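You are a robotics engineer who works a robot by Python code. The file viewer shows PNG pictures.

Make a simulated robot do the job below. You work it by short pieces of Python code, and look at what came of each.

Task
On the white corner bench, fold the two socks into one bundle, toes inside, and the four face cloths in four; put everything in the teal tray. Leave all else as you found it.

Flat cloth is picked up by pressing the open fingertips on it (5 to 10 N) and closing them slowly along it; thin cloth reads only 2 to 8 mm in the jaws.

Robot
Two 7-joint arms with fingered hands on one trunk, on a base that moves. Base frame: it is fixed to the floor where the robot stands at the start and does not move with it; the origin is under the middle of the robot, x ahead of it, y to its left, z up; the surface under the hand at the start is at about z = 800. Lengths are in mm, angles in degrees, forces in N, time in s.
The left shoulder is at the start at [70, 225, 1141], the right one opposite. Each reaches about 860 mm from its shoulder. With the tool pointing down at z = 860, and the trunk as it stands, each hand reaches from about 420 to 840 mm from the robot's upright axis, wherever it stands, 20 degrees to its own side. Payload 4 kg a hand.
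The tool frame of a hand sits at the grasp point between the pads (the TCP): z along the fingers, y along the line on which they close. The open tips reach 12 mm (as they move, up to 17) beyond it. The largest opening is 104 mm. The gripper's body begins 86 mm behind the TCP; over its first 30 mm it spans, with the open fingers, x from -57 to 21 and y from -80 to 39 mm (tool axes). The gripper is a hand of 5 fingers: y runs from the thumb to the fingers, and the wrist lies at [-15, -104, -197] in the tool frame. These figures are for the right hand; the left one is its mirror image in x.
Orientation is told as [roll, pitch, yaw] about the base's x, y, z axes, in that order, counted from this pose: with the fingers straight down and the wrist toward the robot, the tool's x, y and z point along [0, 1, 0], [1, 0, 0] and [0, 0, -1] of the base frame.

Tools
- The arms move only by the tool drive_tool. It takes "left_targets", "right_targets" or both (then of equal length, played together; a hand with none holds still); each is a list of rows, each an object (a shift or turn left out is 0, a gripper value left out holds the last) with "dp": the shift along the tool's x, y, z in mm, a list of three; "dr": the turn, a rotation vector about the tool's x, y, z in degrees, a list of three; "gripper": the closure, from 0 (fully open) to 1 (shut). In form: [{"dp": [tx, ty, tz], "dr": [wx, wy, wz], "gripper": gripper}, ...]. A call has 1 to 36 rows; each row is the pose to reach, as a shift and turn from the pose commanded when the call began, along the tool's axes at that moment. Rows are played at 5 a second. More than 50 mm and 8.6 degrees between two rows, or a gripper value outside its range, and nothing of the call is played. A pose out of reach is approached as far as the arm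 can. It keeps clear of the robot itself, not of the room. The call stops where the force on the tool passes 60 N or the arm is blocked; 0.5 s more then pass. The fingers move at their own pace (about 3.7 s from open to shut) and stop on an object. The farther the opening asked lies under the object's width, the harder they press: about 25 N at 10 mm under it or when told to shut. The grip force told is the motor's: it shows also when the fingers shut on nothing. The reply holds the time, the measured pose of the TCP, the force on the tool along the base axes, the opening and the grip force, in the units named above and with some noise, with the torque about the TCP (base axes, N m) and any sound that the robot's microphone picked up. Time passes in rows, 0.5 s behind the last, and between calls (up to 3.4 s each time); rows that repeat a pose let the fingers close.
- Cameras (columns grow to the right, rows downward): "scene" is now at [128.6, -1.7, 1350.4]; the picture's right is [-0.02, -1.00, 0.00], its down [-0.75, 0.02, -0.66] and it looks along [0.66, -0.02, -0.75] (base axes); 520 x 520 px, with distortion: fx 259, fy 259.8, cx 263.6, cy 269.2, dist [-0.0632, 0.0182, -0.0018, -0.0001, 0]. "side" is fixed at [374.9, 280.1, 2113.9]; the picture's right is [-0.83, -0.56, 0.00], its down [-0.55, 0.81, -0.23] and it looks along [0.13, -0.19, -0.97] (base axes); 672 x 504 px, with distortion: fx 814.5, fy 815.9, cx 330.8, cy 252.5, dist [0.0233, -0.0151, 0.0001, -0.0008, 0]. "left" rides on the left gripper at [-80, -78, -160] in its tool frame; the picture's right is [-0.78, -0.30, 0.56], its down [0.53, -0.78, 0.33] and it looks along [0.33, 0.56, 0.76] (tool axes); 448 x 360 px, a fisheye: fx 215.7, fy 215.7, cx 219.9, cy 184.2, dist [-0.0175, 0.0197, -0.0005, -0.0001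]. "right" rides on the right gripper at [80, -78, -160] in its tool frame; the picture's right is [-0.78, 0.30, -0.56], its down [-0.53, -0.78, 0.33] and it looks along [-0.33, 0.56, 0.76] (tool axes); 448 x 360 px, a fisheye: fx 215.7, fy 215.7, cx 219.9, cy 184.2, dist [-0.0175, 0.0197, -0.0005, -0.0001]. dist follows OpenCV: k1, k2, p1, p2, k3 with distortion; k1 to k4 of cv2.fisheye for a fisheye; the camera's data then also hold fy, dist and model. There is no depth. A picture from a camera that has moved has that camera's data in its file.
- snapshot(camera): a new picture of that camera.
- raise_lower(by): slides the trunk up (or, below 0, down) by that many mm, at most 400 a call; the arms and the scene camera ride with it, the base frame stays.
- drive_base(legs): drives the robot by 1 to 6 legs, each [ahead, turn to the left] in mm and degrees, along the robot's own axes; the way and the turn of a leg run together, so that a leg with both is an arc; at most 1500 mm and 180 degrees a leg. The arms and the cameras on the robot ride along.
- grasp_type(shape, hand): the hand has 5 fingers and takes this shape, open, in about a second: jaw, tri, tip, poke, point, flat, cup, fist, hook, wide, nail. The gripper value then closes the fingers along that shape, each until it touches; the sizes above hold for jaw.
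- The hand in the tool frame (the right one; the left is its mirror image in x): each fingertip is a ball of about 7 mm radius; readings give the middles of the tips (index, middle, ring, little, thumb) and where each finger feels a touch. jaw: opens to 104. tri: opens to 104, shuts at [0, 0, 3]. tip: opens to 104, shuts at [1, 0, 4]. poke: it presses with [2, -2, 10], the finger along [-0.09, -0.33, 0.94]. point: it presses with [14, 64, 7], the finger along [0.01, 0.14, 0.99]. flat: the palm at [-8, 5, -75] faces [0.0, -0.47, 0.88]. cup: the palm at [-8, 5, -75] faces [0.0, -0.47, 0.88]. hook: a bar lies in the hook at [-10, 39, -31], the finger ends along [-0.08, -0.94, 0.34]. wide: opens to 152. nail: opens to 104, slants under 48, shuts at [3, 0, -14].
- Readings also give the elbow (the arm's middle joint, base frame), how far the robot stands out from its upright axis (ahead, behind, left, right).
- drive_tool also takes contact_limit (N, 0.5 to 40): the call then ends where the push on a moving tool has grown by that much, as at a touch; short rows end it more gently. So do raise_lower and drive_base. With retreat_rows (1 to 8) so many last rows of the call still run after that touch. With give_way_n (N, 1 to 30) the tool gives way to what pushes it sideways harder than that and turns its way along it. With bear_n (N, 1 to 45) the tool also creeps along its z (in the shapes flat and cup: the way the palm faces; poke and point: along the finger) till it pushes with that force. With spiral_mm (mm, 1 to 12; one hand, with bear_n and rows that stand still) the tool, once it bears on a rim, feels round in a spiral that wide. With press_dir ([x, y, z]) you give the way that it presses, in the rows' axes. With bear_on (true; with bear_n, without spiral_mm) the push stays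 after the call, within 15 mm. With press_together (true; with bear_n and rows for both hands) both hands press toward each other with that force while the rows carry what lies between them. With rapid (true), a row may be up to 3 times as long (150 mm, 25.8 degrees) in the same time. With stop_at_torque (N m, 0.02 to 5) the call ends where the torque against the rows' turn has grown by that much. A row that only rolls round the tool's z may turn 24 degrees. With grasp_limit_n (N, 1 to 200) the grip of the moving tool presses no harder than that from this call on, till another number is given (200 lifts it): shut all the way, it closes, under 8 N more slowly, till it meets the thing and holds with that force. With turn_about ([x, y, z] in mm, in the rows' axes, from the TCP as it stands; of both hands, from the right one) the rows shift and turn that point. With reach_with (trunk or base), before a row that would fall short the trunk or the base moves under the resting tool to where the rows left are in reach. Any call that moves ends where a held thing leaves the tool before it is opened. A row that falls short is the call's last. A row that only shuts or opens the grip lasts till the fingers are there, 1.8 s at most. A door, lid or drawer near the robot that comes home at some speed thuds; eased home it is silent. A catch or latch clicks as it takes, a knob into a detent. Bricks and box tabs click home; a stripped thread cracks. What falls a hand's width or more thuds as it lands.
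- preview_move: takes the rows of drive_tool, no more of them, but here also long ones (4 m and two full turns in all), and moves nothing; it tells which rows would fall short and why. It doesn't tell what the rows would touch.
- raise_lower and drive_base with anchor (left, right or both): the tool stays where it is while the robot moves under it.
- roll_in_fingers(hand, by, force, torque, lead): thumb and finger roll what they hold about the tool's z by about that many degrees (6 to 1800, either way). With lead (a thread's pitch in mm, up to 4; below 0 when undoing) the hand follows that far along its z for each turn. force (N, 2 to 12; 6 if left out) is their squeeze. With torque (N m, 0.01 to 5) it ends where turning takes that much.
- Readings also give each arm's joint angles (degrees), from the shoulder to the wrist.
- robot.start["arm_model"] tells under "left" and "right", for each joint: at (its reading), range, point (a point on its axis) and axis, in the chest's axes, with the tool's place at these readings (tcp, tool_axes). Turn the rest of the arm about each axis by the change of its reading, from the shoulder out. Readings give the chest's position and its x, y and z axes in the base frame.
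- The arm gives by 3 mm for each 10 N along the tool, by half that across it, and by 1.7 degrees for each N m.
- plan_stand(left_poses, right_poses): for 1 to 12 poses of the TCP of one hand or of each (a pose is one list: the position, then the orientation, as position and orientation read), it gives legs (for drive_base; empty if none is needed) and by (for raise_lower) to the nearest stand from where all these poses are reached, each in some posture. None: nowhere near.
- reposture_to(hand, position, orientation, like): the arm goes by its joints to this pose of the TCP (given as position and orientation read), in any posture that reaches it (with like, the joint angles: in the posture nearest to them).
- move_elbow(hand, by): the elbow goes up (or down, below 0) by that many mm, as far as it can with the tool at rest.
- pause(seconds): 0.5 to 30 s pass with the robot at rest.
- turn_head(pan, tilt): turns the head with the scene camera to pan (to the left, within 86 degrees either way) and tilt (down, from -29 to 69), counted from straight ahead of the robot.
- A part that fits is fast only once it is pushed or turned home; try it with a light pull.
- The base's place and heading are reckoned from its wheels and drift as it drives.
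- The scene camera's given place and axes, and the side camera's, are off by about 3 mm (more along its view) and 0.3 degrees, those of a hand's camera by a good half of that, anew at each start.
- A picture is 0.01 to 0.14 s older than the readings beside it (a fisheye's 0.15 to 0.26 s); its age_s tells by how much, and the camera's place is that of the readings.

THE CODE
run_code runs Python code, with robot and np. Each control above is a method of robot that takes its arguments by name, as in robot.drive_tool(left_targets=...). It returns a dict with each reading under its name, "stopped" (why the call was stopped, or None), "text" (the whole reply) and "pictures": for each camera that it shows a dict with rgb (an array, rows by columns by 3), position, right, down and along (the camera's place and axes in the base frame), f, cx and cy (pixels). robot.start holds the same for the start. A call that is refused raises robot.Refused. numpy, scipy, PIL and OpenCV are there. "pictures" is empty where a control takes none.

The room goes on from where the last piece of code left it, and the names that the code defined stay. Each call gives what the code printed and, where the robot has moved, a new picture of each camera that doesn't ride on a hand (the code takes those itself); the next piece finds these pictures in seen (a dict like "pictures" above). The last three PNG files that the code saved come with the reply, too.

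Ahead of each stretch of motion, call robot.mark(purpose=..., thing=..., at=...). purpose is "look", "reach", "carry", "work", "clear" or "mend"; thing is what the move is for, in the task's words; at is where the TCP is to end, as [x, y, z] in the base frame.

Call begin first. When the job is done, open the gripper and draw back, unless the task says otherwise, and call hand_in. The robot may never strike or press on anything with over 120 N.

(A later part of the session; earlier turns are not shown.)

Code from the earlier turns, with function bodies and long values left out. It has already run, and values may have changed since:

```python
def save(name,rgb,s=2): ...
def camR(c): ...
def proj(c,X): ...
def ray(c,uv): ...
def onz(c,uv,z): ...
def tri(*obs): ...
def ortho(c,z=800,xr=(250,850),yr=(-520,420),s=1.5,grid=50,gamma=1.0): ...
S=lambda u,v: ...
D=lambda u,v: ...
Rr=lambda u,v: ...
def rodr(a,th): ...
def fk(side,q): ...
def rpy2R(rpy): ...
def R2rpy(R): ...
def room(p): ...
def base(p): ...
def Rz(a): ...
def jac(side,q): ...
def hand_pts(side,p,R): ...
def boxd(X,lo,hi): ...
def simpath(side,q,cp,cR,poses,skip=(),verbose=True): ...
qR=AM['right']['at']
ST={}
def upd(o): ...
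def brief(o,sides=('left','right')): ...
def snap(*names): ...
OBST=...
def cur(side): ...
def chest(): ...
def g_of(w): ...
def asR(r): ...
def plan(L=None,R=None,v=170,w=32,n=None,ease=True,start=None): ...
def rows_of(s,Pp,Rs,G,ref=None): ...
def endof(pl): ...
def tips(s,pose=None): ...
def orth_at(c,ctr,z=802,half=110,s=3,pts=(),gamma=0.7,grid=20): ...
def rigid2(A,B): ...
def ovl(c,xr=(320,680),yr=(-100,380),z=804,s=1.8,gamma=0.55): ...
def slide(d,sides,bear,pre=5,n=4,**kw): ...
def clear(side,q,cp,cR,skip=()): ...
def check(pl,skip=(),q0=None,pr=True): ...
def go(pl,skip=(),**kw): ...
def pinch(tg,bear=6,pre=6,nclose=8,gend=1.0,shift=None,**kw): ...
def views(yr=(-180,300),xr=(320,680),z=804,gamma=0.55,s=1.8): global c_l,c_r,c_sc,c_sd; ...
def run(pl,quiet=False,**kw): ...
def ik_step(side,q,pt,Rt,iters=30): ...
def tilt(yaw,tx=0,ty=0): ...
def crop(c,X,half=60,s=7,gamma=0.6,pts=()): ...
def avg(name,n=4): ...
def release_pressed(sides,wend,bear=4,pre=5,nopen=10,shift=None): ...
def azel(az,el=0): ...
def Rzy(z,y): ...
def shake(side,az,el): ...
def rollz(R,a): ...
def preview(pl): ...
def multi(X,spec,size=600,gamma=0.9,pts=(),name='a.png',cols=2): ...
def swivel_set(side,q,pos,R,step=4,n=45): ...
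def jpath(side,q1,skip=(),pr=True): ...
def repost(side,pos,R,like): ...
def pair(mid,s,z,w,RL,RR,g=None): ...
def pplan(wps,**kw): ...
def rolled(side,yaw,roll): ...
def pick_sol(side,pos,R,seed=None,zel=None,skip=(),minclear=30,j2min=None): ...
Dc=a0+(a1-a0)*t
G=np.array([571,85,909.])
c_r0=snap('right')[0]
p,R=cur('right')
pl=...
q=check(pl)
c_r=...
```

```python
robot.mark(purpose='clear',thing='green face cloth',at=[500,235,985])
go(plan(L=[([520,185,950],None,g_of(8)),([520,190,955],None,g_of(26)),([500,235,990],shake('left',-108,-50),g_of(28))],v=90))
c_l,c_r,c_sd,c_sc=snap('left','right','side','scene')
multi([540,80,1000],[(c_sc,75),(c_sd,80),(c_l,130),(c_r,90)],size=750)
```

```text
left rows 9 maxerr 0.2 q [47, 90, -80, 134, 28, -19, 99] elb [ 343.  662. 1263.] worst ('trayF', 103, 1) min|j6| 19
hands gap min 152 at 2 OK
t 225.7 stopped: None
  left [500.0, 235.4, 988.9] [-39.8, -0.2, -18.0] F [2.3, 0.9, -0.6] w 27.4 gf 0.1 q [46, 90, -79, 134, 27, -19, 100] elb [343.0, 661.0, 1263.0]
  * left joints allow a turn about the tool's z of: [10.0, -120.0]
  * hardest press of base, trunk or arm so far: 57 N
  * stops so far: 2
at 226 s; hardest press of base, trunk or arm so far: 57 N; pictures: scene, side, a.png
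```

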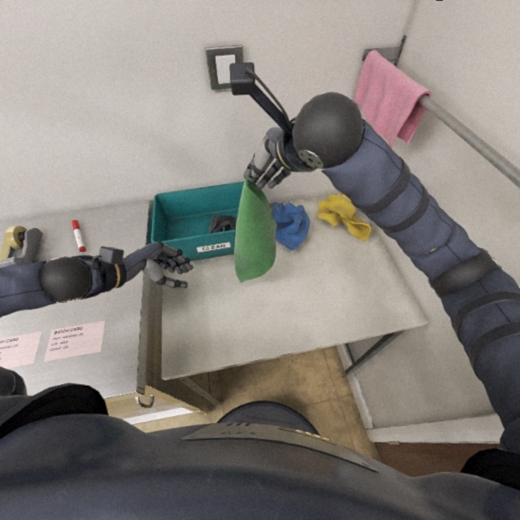

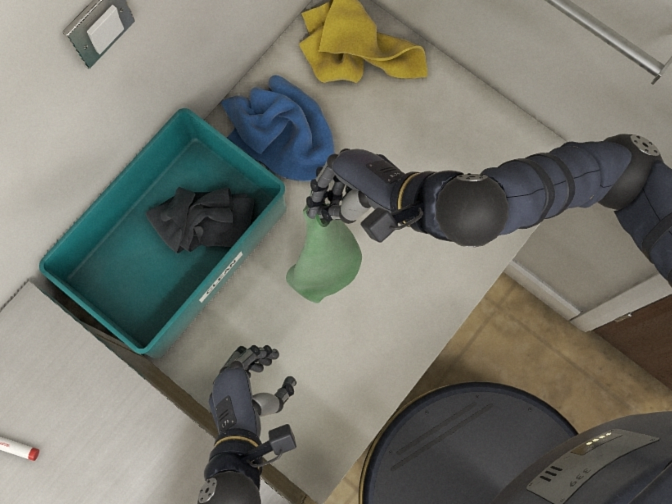

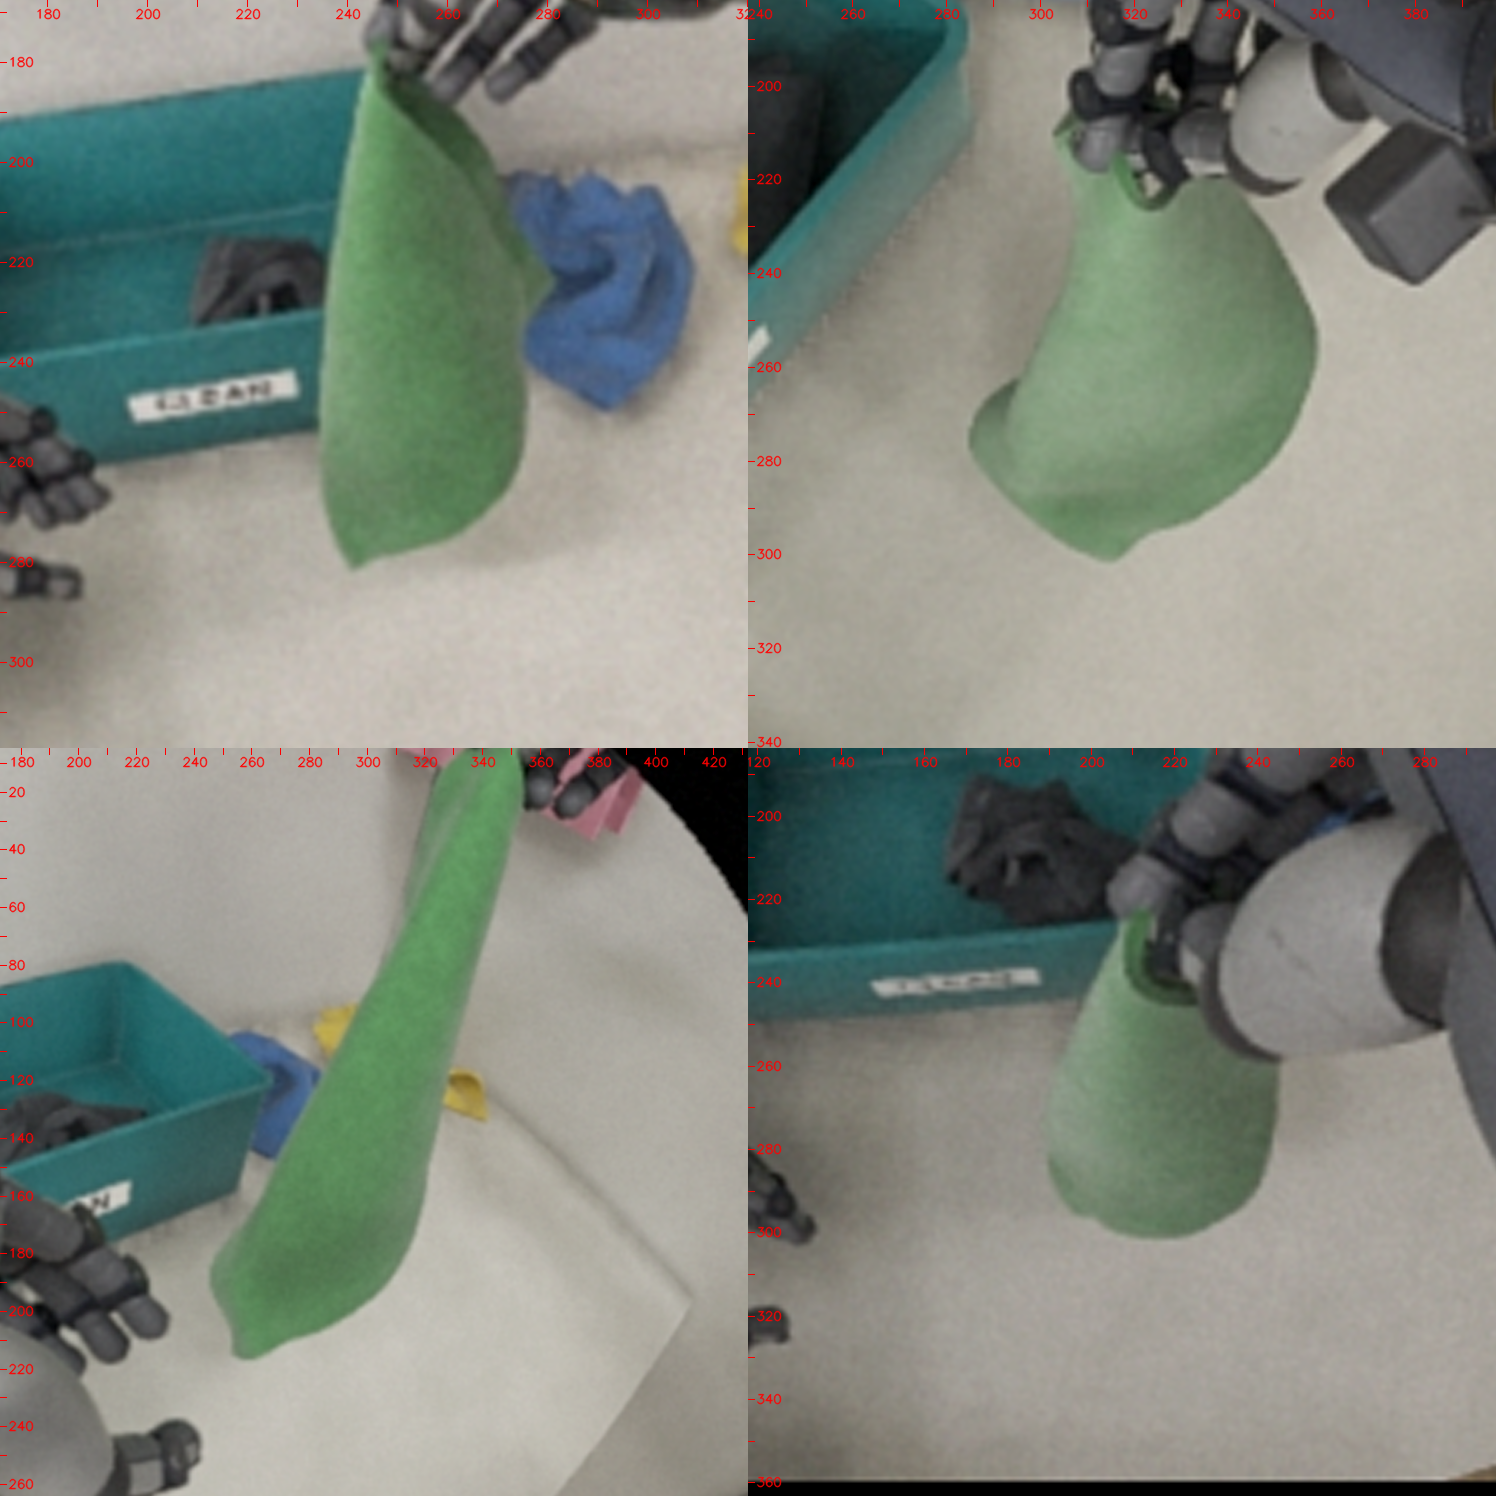

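```python
import inspect
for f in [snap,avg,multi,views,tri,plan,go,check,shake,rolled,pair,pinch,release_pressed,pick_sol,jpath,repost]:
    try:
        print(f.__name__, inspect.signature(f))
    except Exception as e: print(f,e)
c=snap('scene','side','left','right')
print(type(c))
print(cur('left'),cur('right'))
```

```text
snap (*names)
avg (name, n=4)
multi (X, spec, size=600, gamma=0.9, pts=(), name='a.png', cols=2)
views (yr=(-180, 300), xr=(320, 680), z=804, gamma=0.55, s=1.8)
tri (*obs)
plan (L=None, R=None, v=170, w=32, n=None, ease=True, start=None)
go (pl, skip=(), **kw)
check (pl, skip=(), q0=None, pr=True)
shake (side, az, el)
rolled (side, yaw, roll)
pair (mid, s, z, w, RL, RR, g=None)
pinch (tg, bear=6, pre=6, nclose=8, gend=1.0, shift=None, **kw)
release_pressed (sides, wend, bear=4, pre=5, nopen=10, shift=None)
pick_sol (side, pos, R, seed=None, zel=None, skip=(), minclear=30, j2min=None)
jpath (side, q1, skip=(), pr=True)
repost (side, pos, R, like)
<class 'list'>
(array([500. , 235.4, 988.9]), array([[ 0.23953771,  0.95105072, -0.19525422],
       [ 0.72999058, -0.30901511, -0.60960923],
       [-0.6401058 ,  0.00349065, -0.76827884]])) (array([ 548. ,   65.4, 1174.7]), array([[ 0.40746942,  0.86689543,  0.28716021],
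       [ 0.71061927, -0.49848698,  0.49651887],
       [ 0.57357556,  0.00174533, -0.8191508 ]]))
at 230 s; hardest press of base, trunk or arm so far: 57 N; pictures: none, as the robot has not moved
```

```python
c_sc,c_sd,c_l,c_r=avg('scene'),avg('side'),avg('left'),avg('right')
multi(np.array([548,66,1050.]),[(c_sc,70),(c_sd,90),(c_l,110),(c_r,170)],size=700,gamma=0.8)
```

```text
at 233 s; hardest press of base, trunk or arm so far: 57 N; pictures: a.png
```

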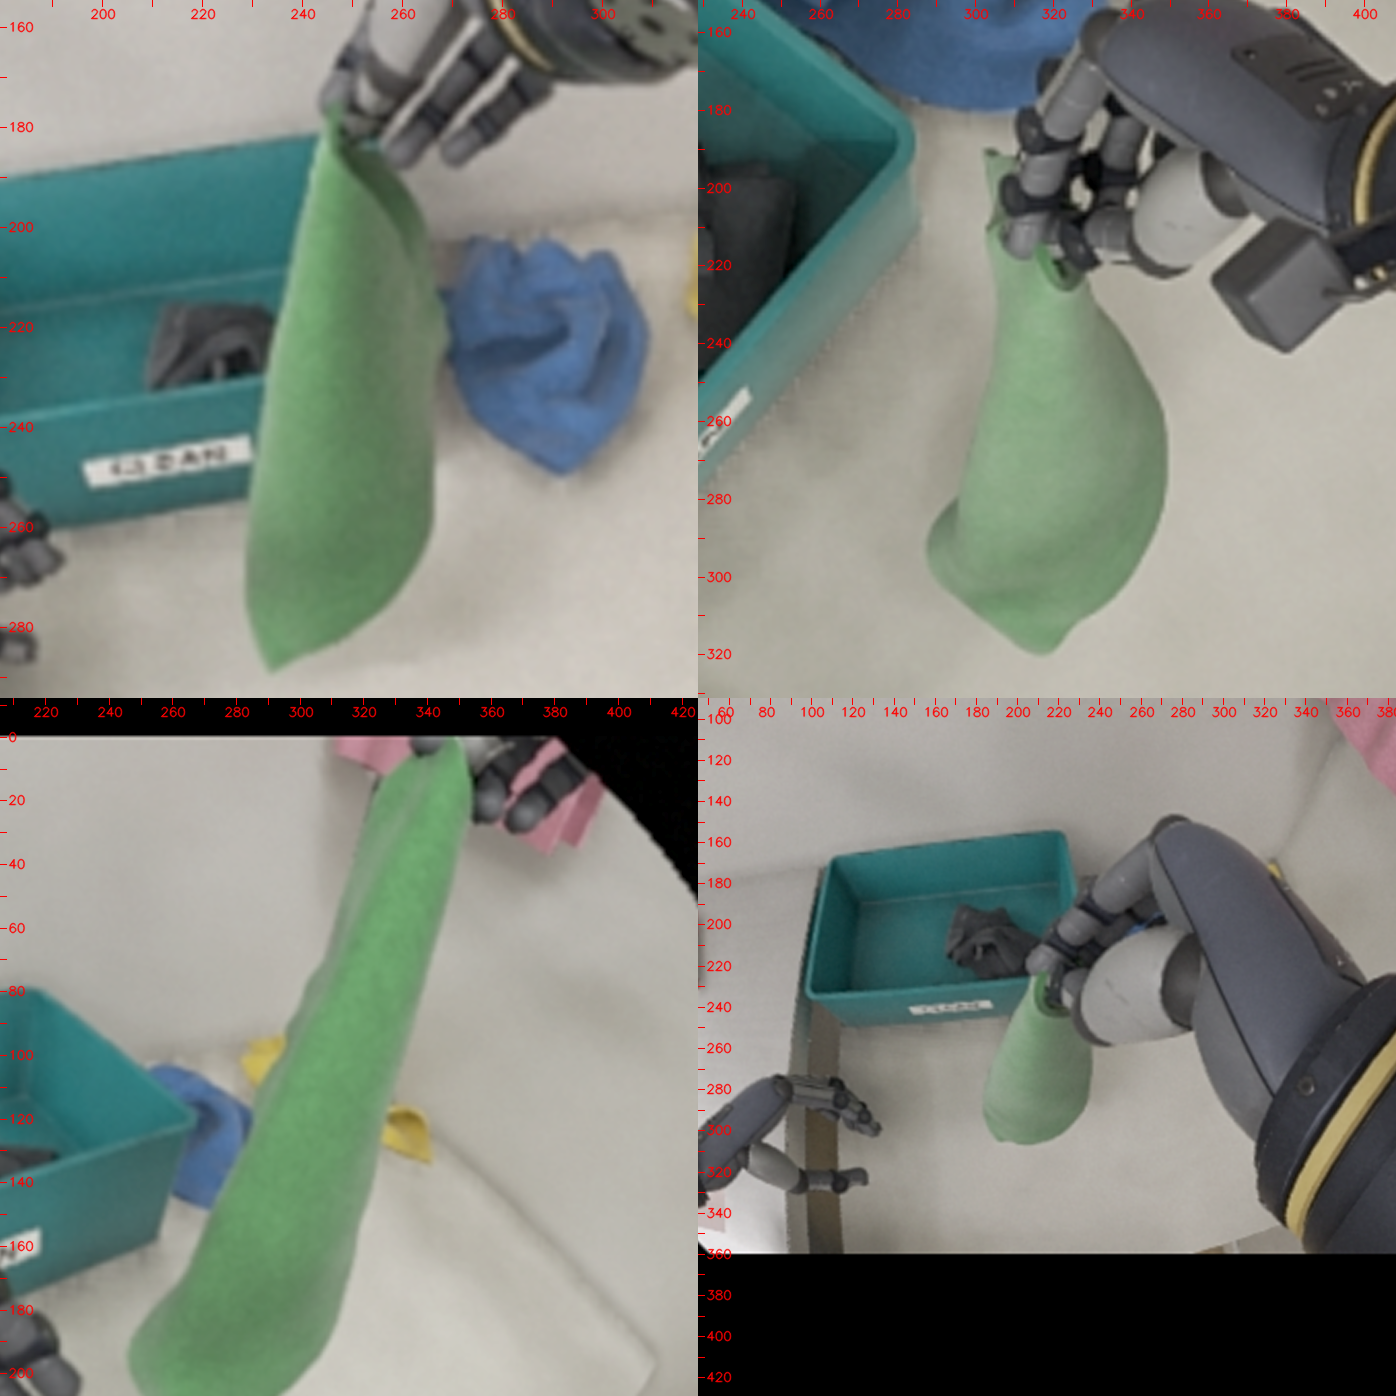

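```python
c_sc,c_sd,c_l,c_r=avg('scene'),avg('side'),avg('left'),avg('right')
multi(np.array([548,66,1020.]),[(c_sc,70),(c_sd,90),(c_l,140),(c_r,90)],size=700,gamma=0.8)
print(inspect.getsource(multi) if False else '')
```

```text
at 233 s; hardest press of base, trunk or arm so far: 57 N; pictures: a.png
```

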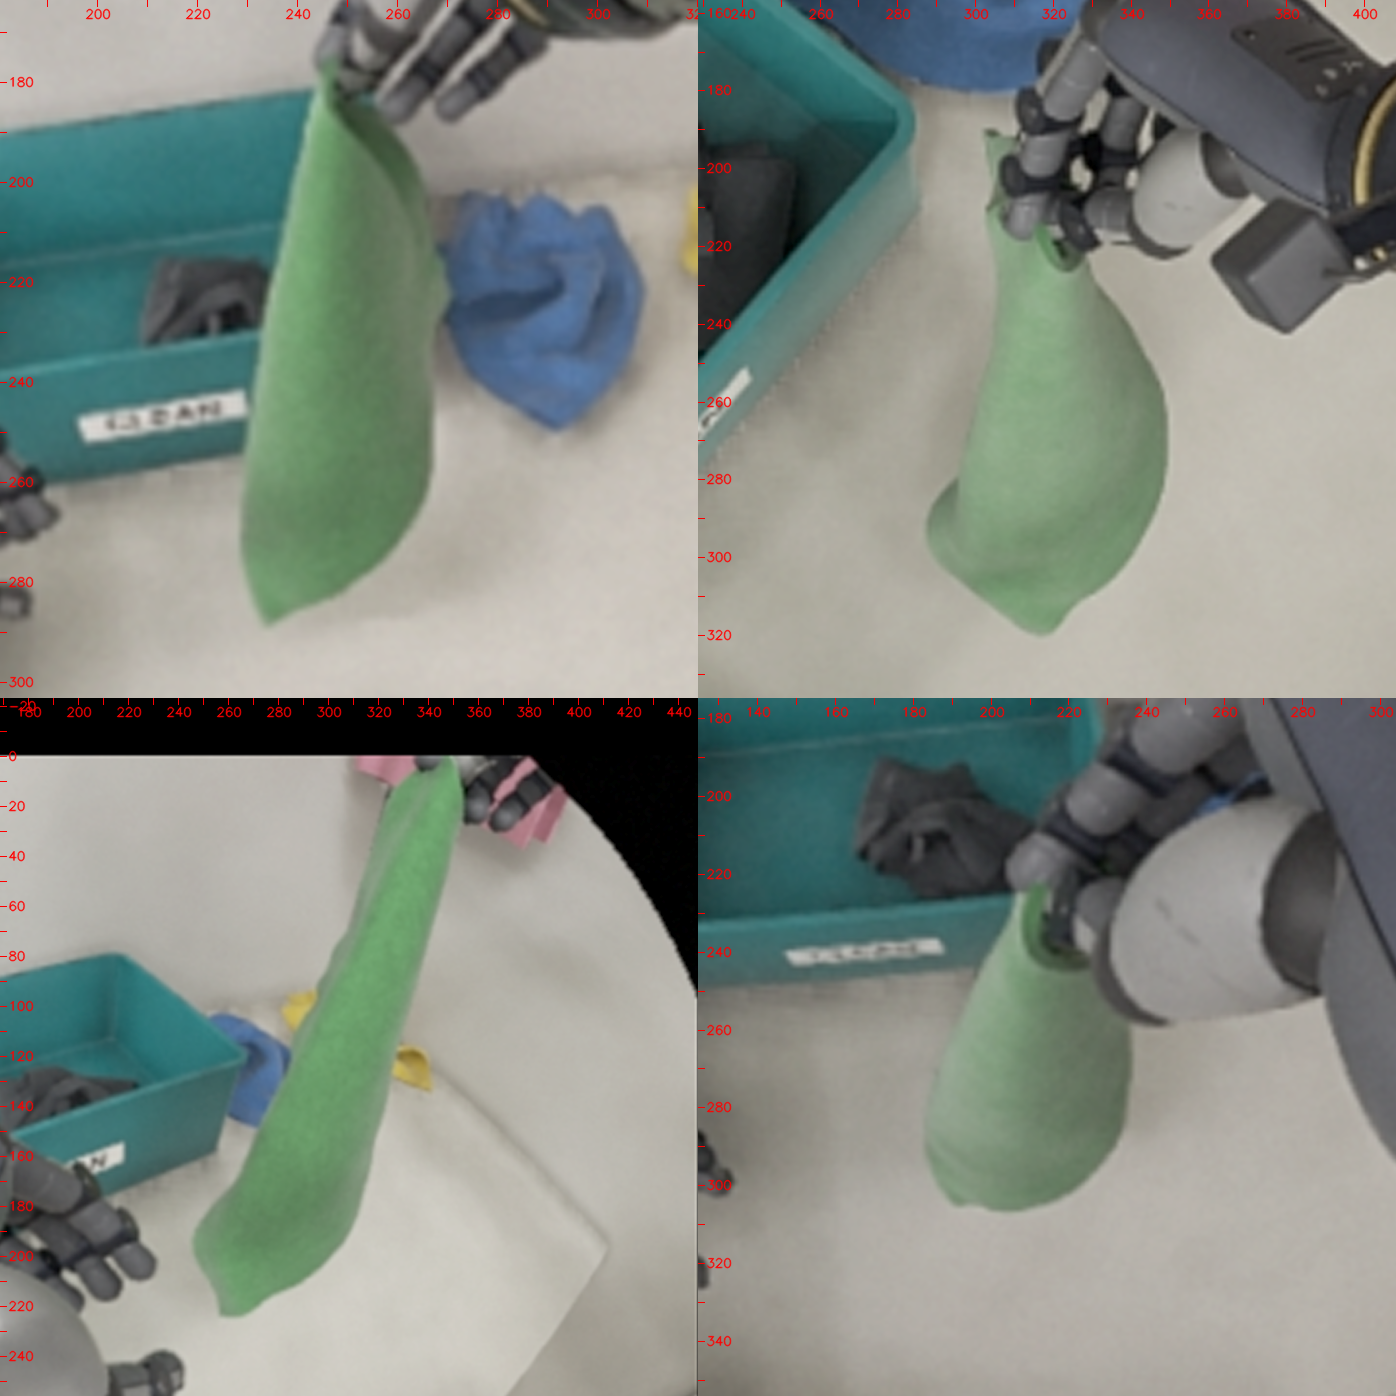

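```python
for z in (1000,970,940,910):
    print(z, onz(c_sd,(303,190),z).round(0), onz(c_sd,(303,209),z).round(0), 'scene',np.round(proj(c_sc,onz(c_sd,(303,190),z)),0),np.round(proj(c_sc,onz(c_sd,(303,209),z)),0))
print('low',tri((c_sc,(234,288)),(c_sd,(316,319)),(c_l,(258,223))))
multi(np.array([590,20,980.]),[(c_sc,35),(c_sd,35),(c_l,60),(c_r,50)],size=700,gamma=0.8)
```

```text
1000 [ 617.    6. 1000.] [ 601.   29. 1000.] scene [267. 215.] [260. 221.]
970 [624.  -2. 970.] [607.  22. 970.] scene [269. 221.] [262. 227.]
940 [630.  -9. 940.] [613.  15. 940.] scene [271. 226.] [264. 232.]
910 [636. -16. 910.] [619.   9. 910.] scene [272. 231.] [266. 238.]
low (array([517.5, 131.3, 845.9]), [1.1, 3.2, 2.6])
at 233 s; hardest press of base, trunk or arm so far: 57 N; pictures: a.png
```

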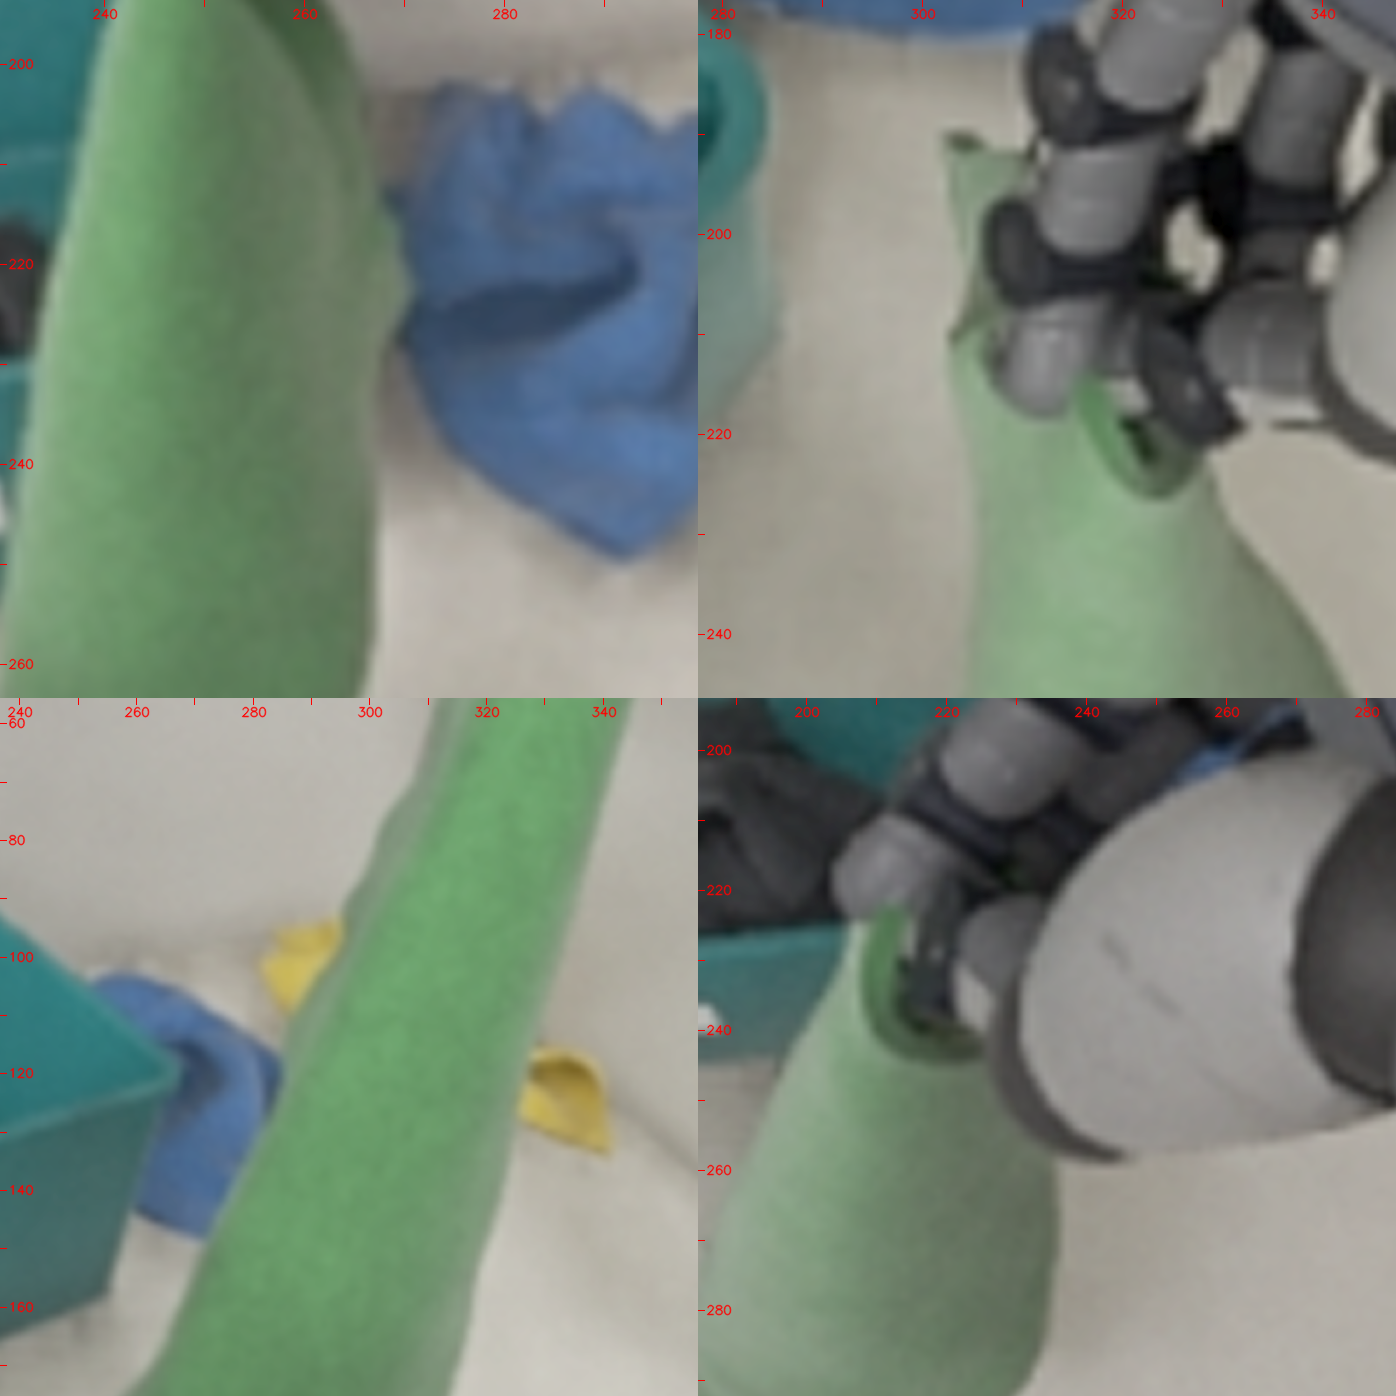

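```python
am=robot.start['arm_model']['right']
try:
    print([j['range'] for j in am['joints']])
except Exception as e: print(am.keys() if hasattr(am,'keys') else am)
print(OBST.keys() if hasattr(OBST,'keys') else OBST)
for yaw,roll in [(-30,0),(-30,-20),(10,0),(10,-20),(45,0),(80,0)]:
    pl=plan(R=[(np.array([548,66,1160.]),rolled('right',yaw,roll),1.0)])
    print('---',yaw,roll)
    try:
        r=check(pl)
    except Exception as e: print(e)
```

```text
dict_keys(['at', 'range', 'point', 'axis', 'slides', 'tcp', 'tool_axes'])
dict_keys(['wallR', 'wallB', 'counter', 'rail', 'brk', 'pink', 'trayF', 'trayR', 'trayL', 'trayB'])
--- -30 0
right rows 7 maxerr 0.0 q [80, -3, -65, 92, 40, -114, 79] elb [ 321. -145. 1227.] worst ('brk', 9, 2) min|j6| 96
hands gap min 163 at 6 OK
--- -30 -20
right rows 11 maxerr 0.1 q [96, -10, -83, 78, 55, -114, 77] elb [ 333. -104. 1311.] worst ('brk', 8, 3) min|j6| 95
hands gap min 126 at 10 OK
--- 10 0
right rows 10 maxerr 0.2 q [78, 7, -62, 98, 53, -92, 44] elb [ 296. -199. 1217.] worst ('brk', -22, 7) min|j6| 92
hands gap min 178 at 9 NOT OK
--- 10 -20
right rows 12 maxerr 0.1 q [86, 2, -72, 96, 46, -100, 42] elb [ 315. -169. 1255.] worst ('brk', -14, 5) min|j6| 94
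hands gap min 113 at 11 NOT OK
--- 45 0
right rows 15 maxerr 0.0 q [77, 10, -58, 90, 73, -82, 3] elb [ 289. -211. 1213.] worst ('brk', -31, 12) min|j6| 80
hands gap min 188 at 14 NOT OK
--- 80 0
right rows 20 maxerr 0.1 q [79, 4, -55, 72, 92, -89, -39] elb [ 305. -183. 1221.] worst ('brk', -21, 13) min|j6| 73
hands gap min 183 at 19 NOT OK
at 233 s; hardest press of base, trunk or arm so far: 57 N; pictures: none, as the robot has not moved
```

```python
print(am['range'])
print(OBST)
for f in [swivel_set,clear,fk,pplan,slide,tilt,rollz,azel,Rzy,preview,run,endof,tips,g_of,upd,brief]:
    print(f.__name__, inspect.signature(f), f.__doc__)
for P in [(548,66,1160),(540,120,1150),(540,160,1150)]:
  for yaw,roll in [(10,0),(45,0),(80,0)]:
    pl=plan(R=[(np.array(P,float),rolled('right',yaw,roll),1.0)])
    print('---',P,yaw,roll)
    r=check(pl)
import shutil; print(shutil.which('gcc'))
```

```text
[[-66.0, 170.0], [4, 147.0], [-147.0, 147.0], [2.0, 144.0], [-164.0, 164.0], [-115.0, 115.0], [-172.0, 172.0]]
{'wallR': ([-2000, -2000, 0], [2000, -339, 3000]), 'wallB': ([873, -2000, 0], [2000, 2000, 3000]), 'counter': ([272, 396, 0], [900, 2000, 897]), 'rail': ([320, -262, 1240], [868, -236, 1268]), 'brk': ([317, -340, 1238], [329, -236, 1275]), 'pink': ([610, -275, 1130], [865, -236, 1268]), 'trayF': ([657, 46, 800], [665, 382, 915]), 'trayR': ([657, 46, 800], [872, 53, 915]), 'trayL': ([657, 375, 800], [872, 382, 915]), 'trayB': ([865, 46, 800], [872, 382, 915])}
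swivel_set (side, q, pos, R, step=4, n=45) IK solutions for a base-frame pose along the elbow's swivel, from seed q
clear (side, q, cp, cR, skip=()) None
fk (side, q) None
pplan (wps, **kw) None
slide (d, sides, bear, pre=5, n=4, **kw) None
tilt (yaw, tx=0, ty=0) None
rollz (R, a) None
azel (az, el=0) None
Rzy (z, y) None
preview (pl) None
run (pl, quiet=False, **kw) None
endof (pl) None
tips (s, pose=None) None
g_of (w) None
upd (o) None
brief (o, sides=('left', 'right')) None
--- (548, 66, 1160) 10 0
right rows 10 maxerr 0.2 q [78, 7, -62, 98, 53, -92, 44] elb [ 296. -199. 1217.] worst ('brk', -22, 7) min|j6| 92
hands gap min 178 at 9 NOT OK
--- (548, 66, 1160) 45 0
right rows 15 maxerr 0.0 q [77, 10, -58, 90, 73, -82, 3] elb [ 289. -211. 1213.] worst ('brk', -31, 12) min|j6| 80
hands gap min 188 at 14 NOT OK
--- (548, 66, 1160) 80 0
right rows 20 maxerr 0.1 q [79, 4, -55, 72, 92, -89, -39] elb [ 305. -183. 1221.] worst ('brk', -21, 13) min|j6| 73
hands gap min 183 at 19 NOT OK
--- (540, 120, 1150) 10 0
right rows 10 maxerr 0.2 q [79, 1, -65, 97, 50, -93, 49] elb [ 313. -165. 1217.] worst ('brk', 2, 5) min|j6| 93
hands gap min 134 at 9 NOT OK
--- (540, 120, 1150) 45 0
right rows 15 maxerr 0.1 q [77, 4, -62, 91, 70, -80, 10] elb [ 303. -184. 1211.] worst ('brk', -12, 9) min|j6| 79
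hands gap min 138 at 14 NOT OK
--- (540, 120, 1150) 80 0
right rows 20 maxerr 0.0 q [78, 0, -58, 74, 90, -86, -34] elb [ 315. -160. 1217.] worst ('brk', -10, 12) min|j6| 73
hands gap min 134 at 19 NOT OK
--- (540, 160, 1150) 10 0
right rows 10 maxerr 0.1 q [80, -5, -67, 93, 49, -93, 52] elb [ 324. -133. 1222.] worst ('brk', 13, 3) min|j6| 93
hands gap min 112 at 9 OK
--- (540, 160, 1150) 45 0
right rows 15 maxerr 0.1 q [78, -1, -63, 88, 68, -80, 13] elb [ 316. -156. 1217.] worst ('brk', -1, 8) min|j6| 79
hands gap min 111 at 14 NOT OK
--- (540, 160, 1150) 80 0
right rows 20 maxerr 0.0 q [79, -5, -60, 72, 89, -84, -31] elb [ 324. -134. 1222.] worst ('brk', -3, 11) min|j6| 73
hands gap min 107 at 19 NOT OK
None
at 233 s; hardest press of base, trunk or arm so far: 57 N; pictures: none, as the robot has not moved
```

```python
print(ST['right'].keys() if hasattr(ST['right'],'keys') else ST['right'])
qR=np.array(ST['right']['joints'] if 'joints' in ST['right'] else [64,10,-52,112,35,-94,91],float)
S=swivel_set('right',qR,np.array([540,120,1150.]),rolled('right',10,0))
print(type(S),len(S)); print(S[0] if len(S) else None)
```

```text
Traceback (most recent call last):
  File "code81", line 2, in <module>
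    print(ST['right'].keys() if hasattr(ST['right'],'keys') else ST['right'])
                                        ~~^^^^^^^^^
KeyError: 'right'
at 233 s; hardest press of base, trunk or arm so far: 57 N; pictures: none, as the robot has not moved
```

```python
print({k:(v if not isinstance(v,(dict,str)) else type(v)) for k,v in ST.items()})
qR=np.array([64,10,-52,112,35,-94,91],float)
S=swivel_set('right',qR,np.array([540,120,1150.]),rolled('right',10,0))
print(type(S),len(S)); print(S[0] if len(S) else None)
print(fk('right',qR))
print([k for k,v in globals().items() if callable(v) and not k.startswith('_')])
```

```text
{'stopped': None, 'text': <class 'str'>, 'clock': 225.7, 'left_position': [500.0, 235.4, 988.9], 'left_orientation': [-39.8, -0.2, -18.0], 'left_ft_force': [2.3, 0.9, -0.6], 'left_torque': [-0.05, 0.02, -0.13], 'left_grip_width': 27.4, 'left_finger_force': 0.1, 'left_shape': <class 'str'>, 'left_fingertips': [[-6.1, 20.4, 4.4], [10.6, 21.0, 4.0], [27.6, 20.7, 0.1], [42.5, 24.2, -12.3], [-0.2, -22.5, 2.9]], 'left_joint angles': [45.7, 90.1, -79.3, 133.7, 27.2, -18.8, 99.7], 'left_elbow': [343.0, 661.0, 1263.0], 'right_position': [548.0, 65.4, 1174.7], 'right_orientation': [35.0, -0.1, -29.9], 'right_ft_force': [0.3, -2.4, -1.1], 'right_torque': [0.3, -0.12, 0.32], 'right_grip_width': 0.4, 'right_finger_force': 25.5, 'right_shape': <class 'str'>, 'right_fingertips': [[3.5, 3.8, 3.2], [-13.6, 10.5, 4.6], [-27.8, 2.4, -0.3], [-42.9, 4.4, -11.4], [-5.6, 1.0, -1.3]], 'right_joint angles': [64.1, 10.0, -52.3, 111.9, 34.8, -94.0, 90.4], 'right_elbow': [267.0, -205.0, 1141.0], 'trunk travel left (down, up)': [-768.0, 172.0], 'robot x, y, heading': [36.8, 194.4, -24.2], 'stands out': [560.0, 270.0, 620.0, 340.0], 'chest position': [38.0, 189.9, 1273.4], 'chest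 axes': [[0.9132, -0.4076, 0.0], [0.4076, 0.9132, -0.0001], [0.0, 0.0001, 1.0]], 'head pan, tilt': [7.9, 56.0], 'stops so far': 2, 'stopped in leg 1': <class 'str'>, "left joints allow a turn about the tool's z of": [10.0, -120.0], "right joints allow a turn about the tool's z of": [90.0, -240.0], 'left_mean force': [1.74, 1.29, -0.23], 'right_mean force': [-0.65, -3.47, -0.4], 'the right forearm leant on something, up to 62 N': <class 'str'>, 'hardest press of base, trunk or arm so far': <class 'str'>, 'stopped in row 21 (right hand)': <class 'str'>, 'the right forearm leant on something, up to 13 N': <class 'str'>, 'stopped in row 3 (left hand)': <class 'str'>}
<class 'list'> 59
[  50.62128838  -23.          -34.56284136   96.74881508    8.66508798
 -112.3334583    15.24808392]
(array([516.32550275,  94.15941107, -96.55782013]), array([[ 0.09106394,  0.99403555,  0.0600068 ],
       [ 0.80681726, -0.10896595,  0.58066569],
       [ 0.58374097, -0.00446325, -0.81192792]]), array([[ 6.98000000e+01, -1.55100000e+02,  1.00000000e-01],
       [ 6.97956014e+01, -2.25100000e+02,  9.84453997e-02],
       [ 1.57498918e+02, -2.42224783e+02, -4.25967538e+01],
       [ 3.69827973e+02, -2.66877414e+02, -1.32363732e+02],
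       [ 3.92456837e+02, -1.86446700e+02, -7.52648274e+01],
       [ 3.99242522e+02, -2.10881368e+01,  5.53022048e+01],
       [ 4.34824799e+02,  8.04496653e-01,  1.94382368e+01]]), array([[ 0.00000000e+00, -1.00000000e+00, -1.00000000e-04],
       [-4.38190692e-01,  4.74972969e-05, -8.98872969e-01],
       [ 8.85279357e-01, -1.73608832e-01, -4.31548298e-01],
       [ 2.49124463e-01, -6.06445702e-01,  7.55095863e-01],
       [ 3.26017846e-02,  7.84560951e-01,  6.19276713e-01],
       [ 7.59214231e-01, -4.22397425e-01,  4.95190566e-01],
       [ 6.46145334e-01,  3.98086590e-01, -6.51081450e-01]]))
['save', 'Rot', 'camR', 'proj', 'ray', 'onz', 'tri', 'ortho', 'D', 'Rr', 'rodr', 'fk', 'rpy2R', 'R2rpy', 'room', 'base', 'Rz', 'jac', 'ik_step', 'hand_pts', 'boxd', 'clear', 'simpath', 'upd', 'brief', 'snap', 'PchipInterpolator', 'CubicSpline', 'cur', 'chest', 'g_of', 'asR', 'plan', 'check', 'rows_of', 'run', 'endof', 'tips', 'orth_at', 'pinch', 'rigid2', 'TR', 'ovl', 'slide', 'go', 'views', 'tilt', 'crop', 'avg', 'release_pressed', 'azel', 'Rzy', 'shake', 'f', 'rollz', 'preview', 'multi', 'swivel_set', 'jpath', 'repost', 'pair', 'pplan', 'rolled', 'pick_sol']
at 233 s; hardest press of base, trunk or arm so far: 57 N; pictures: none, as the robot has not moved
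```

```python
cp,cR=chest()
lim=np.array(am['range'],float)
def sols(side,pos,R,seed):
    out=[]
    for q in swivel_set(side,np.array(seed,float),np.array(pos,float),R):
        if np.all(q>=lim[:,0]+0.5) and np.all(q<=lim[:,1]-0.5):
            el=cp+cR@fk(side,q)[2][3]
            out.append((q,el,clear(side,q,cp,cR)))
    return out
for P in [(548,66,1160),(540,140,1150),(480,140,1150),(480,200,1150)]:
  for yaw in (10,45,80):
    o=sols('right',P,rolled('right',yaw,0),qR)
    o.sort(key=lambda t:t[1][2])
    print(P,yaw,len(o))
    for q,el,c in o[:1]+o[len(o)//2:len(o)//2+1]+o[-1:]:
        print('    ',q.round(0),el.round(0),c)
```

```text
(548, 66, 1160) 10 20
     [ 76.   6. -59.  98.  51. -94.  42.] [ 298. -192. 1205.] ('brk', -10, array([ 298., -192., 1205.]))
     [105.  13. -93.  98.  75. -66.  56.] [ 274. -225. 1357.] ('brk', 6, array([ 274., -225., 1357.]))
     [ 131.    5. -122.   98.   97.  -38.   59.] [ 239. -162. 1480.] ('wallR', 110, array([ 239., -162., 1480.]))
(548, 66, 1160) 45 28
     [ 71.   5. -49.  90.  66. -90.   0.] [ 293. -186. 1179.] ('brk', 9, array([ 293., -186., 1179.]))
     [107.  16. -98.  90. 104. -50.   4.] [ 263. -236. 1367.] ('brk', 14, array([ 263., -236., 1367.]))
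     [ 132.    5. -132.   90.  155.  -28.  -25.] [ 238. -158. 1484.] ('wallR', 114, array([ 238., -158., 1484.]))
(548, 66, 1160) 80 19
     [ 82.   6. -60.  72.  96. -86. -39.] [ 303. -192. 1235.] ('brk', -18, array([ 303., -192., 1235.]))
     [101.  11. -93.  72. 127. -66. -47.] [ 287. -212. 1338.] ('brk', -7, array([ 287., -212., 1338.]))
     [ 119.    5. -122.   72.  162.  -55.  -66.] [ 273. -175. 1425.] ('brk', 87, array([ 273., -175., 1425.]))
(540, 140, 1150) 10 0
(540, 140, 1150) 45 12
     [ 87.   5. -73.  89.  78. -71.  14.] [ 307. -189. 1260.] ('rail', -15, array([ 307., -189., 1260.]))
     [104.   7. -93.  89.  94. -53.  16.] [ 294. -196. 1350.] ('brk', 13, array([ 294., -196., 1350.]))
     [ 117.    5. -109.   89.  110.  -39.   12.] [ 279. -174. 1416.] ('brk', 80, array([ 279., -174., 1416.]))
(540, 140, 1150) 80 0
(480, 140, 1150) 10 10
     [ 90.   5. -77. 109.  60. -88.  67.] [ 308. -187. 1279.] ('brk', -12, array([ 308., -187., 1279.]))
     [107.   7. -91. 109.  70. -73.  74.] [ 291. -190. 1367.] ('brk', 29, array([ 291., -190., 1367.]))
     [ 120.    5. -103.  109.   78.  -59.   78.] [ 270. -170. 1434.] ('brk', 98, array([ 270., -170., 1434.]))
(480, 140, 1150) 45 21
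     [ 74.   5. -60. 104.  66. -86.  20.] [ 297. -185. 1192.] ('brk', 2, array([ 297., -185., 1192.]))
     [104.  13. -92. 104.  88. -54.  27.] [ 277. -222. 1354.] ('brk', 3, array([ 277., -222., 1354.]))
     [ 131.    5. -120.  104.  118.  -25.   17.] [ 238. -158. 1484.] ('wallR', 114, array([ 238., -158., 1484.]))
(480, 140, 1150) 80 19
     [ 79.   5. -64.  91.  93. -80. -22.] [ 302. -190. 1221.] ('brk', -13, array([ 302., -190., 1221.]))
     [103.  10. -93.  91. 120. -56. -30.] [ 286. -211. 1348.] ('brk', 2, array([ 286., -211., 1348.]))
     [ 123.    5. -118.   91.  155.  -41.  -51.] [ 263. -169. 1445.] ('wallR', 105, array([ 263., -169., 1445.]))
(480, 200, 1150) 10 0
(480, 200, 1150) 45 0
(480, 200, 1150) 80 0
at 233 s; hardest press of base, trunk or arm so far: 57 N; pictures: none, as the robot has not moved
```

```python
for P,az,el in [((480,90,1230),150,-25),((470,70,1220),155,-20),((450,70,1220),165,-20),((470,60,1200),150,-15),((450,40,1210),160,-10)]:
    pl=plan(R=[(np.array(P,float),shake('right',az,el),1.0)],w=30)
    print('---',P,az,el)
    r=check(pl)
    try: preview(pl)
    except Exception as e: print(e)
print(np.round(proj(c_l,np.array([628,-6,950.]))))
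```

```text
--- (480, 90, 1230) 150 -25
right rows 18 maxerr 0.2 q [69, -4, -35, 57, 111, -106, 8] elb [ 309. -139. 1170.] worst ('brk', 13, 6) min|j6| 81
hands gap min 176 at 17 OK
preview: every row is in reach
--- (470, 70, 1220) 155 -20
right rows 19 maxerr 0.2 q [68, -4, -34, 53, 115, -112, 7] elb [ 309. -137. 1166.] worst ('brk', 13, 6) min|j6| 81
hands gap min 188 at 18 OK
preview: every row is in reach
--- (450, 70, 1220) 165 -20
right rows 20 maxerr 0.2 q [73, -4, -47, 49, 127, -115, 1] elb [ 314. -142. 1189.] worst ('brk', 11, 6) min|j6| 82
hands gap min 182 at 19 OK
preview: every row is in reach
--- (470, 60, 1200) 150 -15
right rows 18 maxerr 0.2 q [63, -1, -33, 56, 115, -109, 10] elb [ 292. -150. 1138.] worst ('brk', 19, 4) min|j6| 79
hands gap min 196 at 17 OK
preview: every row is in reach
--- (450, 40, 1210) 160 -10
right rows 20 maxerr 0.2 q [67, 0, -43, 50, 129, -115, 8] elb [ 298. -159. 1159.] worst ('brk', 14, 7) min|j6| 81
hands gap min 208 at 0 OK
preview: every row is in reach
[286. 115.]
at 233 s; hardest press of base, trunk or arm so far: 57 N; pictures: scene, side
```

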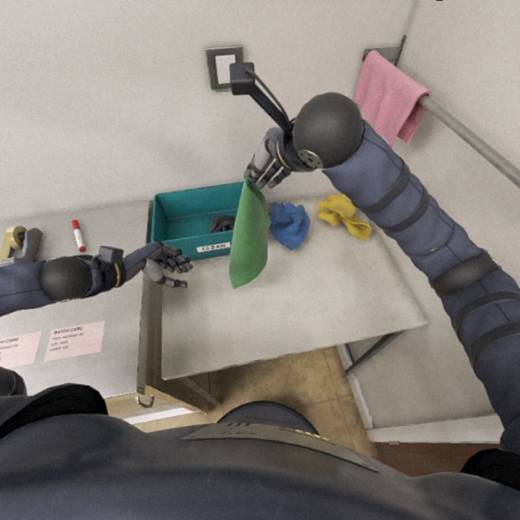

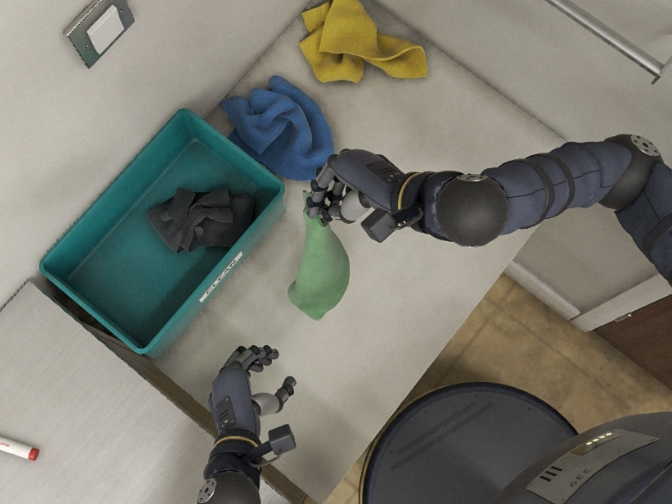

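```python
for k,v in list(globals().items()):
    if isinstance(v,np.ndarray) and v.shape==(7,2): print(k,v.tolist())
print(robot.start['arm_model']['left']['range'], robot.start['arm_model']['right']['range'])
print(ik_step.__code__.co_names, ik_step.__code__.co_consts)
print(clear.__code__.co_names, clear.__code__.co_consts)
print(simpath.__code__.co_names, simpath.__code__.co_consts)
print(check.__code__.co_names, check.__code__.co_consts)
```

```text
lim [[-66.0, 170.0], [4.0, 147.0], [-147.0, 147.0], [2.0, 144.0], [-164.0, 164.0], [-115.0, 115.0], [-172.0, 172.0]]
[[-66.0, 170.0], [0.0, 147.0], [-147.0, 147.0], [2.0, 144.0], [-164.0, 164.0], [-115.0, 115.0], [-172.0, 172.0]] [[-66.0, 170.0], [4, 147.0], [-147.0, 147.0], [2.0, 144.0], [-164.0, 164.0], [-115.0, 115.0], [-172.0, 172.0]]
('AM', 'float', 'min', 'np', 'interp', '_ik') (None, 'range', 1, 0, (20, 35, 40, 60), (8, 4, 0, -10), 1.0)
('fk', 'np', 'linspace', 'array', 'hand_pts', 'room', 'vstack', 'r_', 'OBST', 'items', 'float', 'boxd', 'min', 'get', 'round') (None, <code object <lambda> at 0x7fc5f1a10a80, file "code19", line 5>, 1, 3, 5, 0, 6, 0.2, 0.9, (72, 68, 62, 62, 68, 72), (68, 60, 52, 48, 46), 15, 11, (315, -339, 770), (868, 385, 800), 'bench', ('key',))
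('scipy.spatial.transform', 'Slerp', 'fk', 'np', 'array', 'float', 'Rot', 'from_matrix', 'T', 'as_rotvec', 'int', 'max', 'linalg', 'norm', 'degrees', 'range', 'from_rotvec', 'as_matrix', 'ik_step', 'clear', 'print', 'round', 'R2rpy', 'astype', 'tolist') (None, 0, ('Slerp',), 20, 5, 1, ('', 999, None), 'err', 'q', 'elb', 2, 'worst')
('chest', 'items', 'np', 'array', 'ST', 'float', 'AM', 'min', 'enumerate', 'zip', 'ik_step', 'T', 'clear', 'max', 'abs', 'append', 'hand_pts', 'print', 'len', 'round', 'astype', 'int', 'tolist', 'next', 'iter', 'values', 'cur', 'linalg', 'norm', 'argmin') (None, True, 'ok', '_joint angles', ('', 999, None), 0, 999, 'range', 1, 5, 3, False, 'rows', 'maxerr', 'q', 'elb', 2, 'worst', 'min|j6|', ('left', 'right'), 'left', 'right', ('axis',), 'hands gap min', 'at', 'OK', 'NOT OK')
at 233 s; hardest press of base, trunk or arm so far: 57 N; pictures: none, as the robot has not moved
```

```python
robot.mark(purpose="mend",thing="green face cloth",at=[470,60,1205])
pl=plan(R=[(np.array([470,60,1205.]),shake('right',150,-15),1.0)],w=28)
o=go(pl)
c_sc,c_sd,c_l,c_r=avg('scene'),avg('side'),avg('left'),avg('right')
c_sc,c_sd,c_l,c_r=avg('scene'),avg('side'),avg('left'),avg('right')
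multi(np.array([480,80,1030.]),[(c_sc,80),(c_sd,90),(c_l,140),(c_r,120)],size=700,gamma=0.8)
```

```text
right rows 19 maxerr 0.2 q [63, -2, -33, 56, 115, -109, 11] elb [ 293. -149. 1140.] worst ('brk', 18, 5) min|j6| 80
hands gap min 197 at 18 OK
t 237.4 stopped: None
  right [470.0, 60.9, 1205.1] [75.1, -0.1, 59.7] F [0.1, -1.8, -1.1] w 0.4 gf 24.8 q [68, 5, -48, 57, 129, -102, 6] elb [289.0, -182.0, 1161.0]
  * right joints allow a turn about the tool's z of: [100.0, -40.0]
  * hardest press of base, trunk or arm so far: 57 N
  * stops so far: 2
at 239 s; hardest press of base, trunk or arm so far: 57 N; pictures: scene, side, a.png
```

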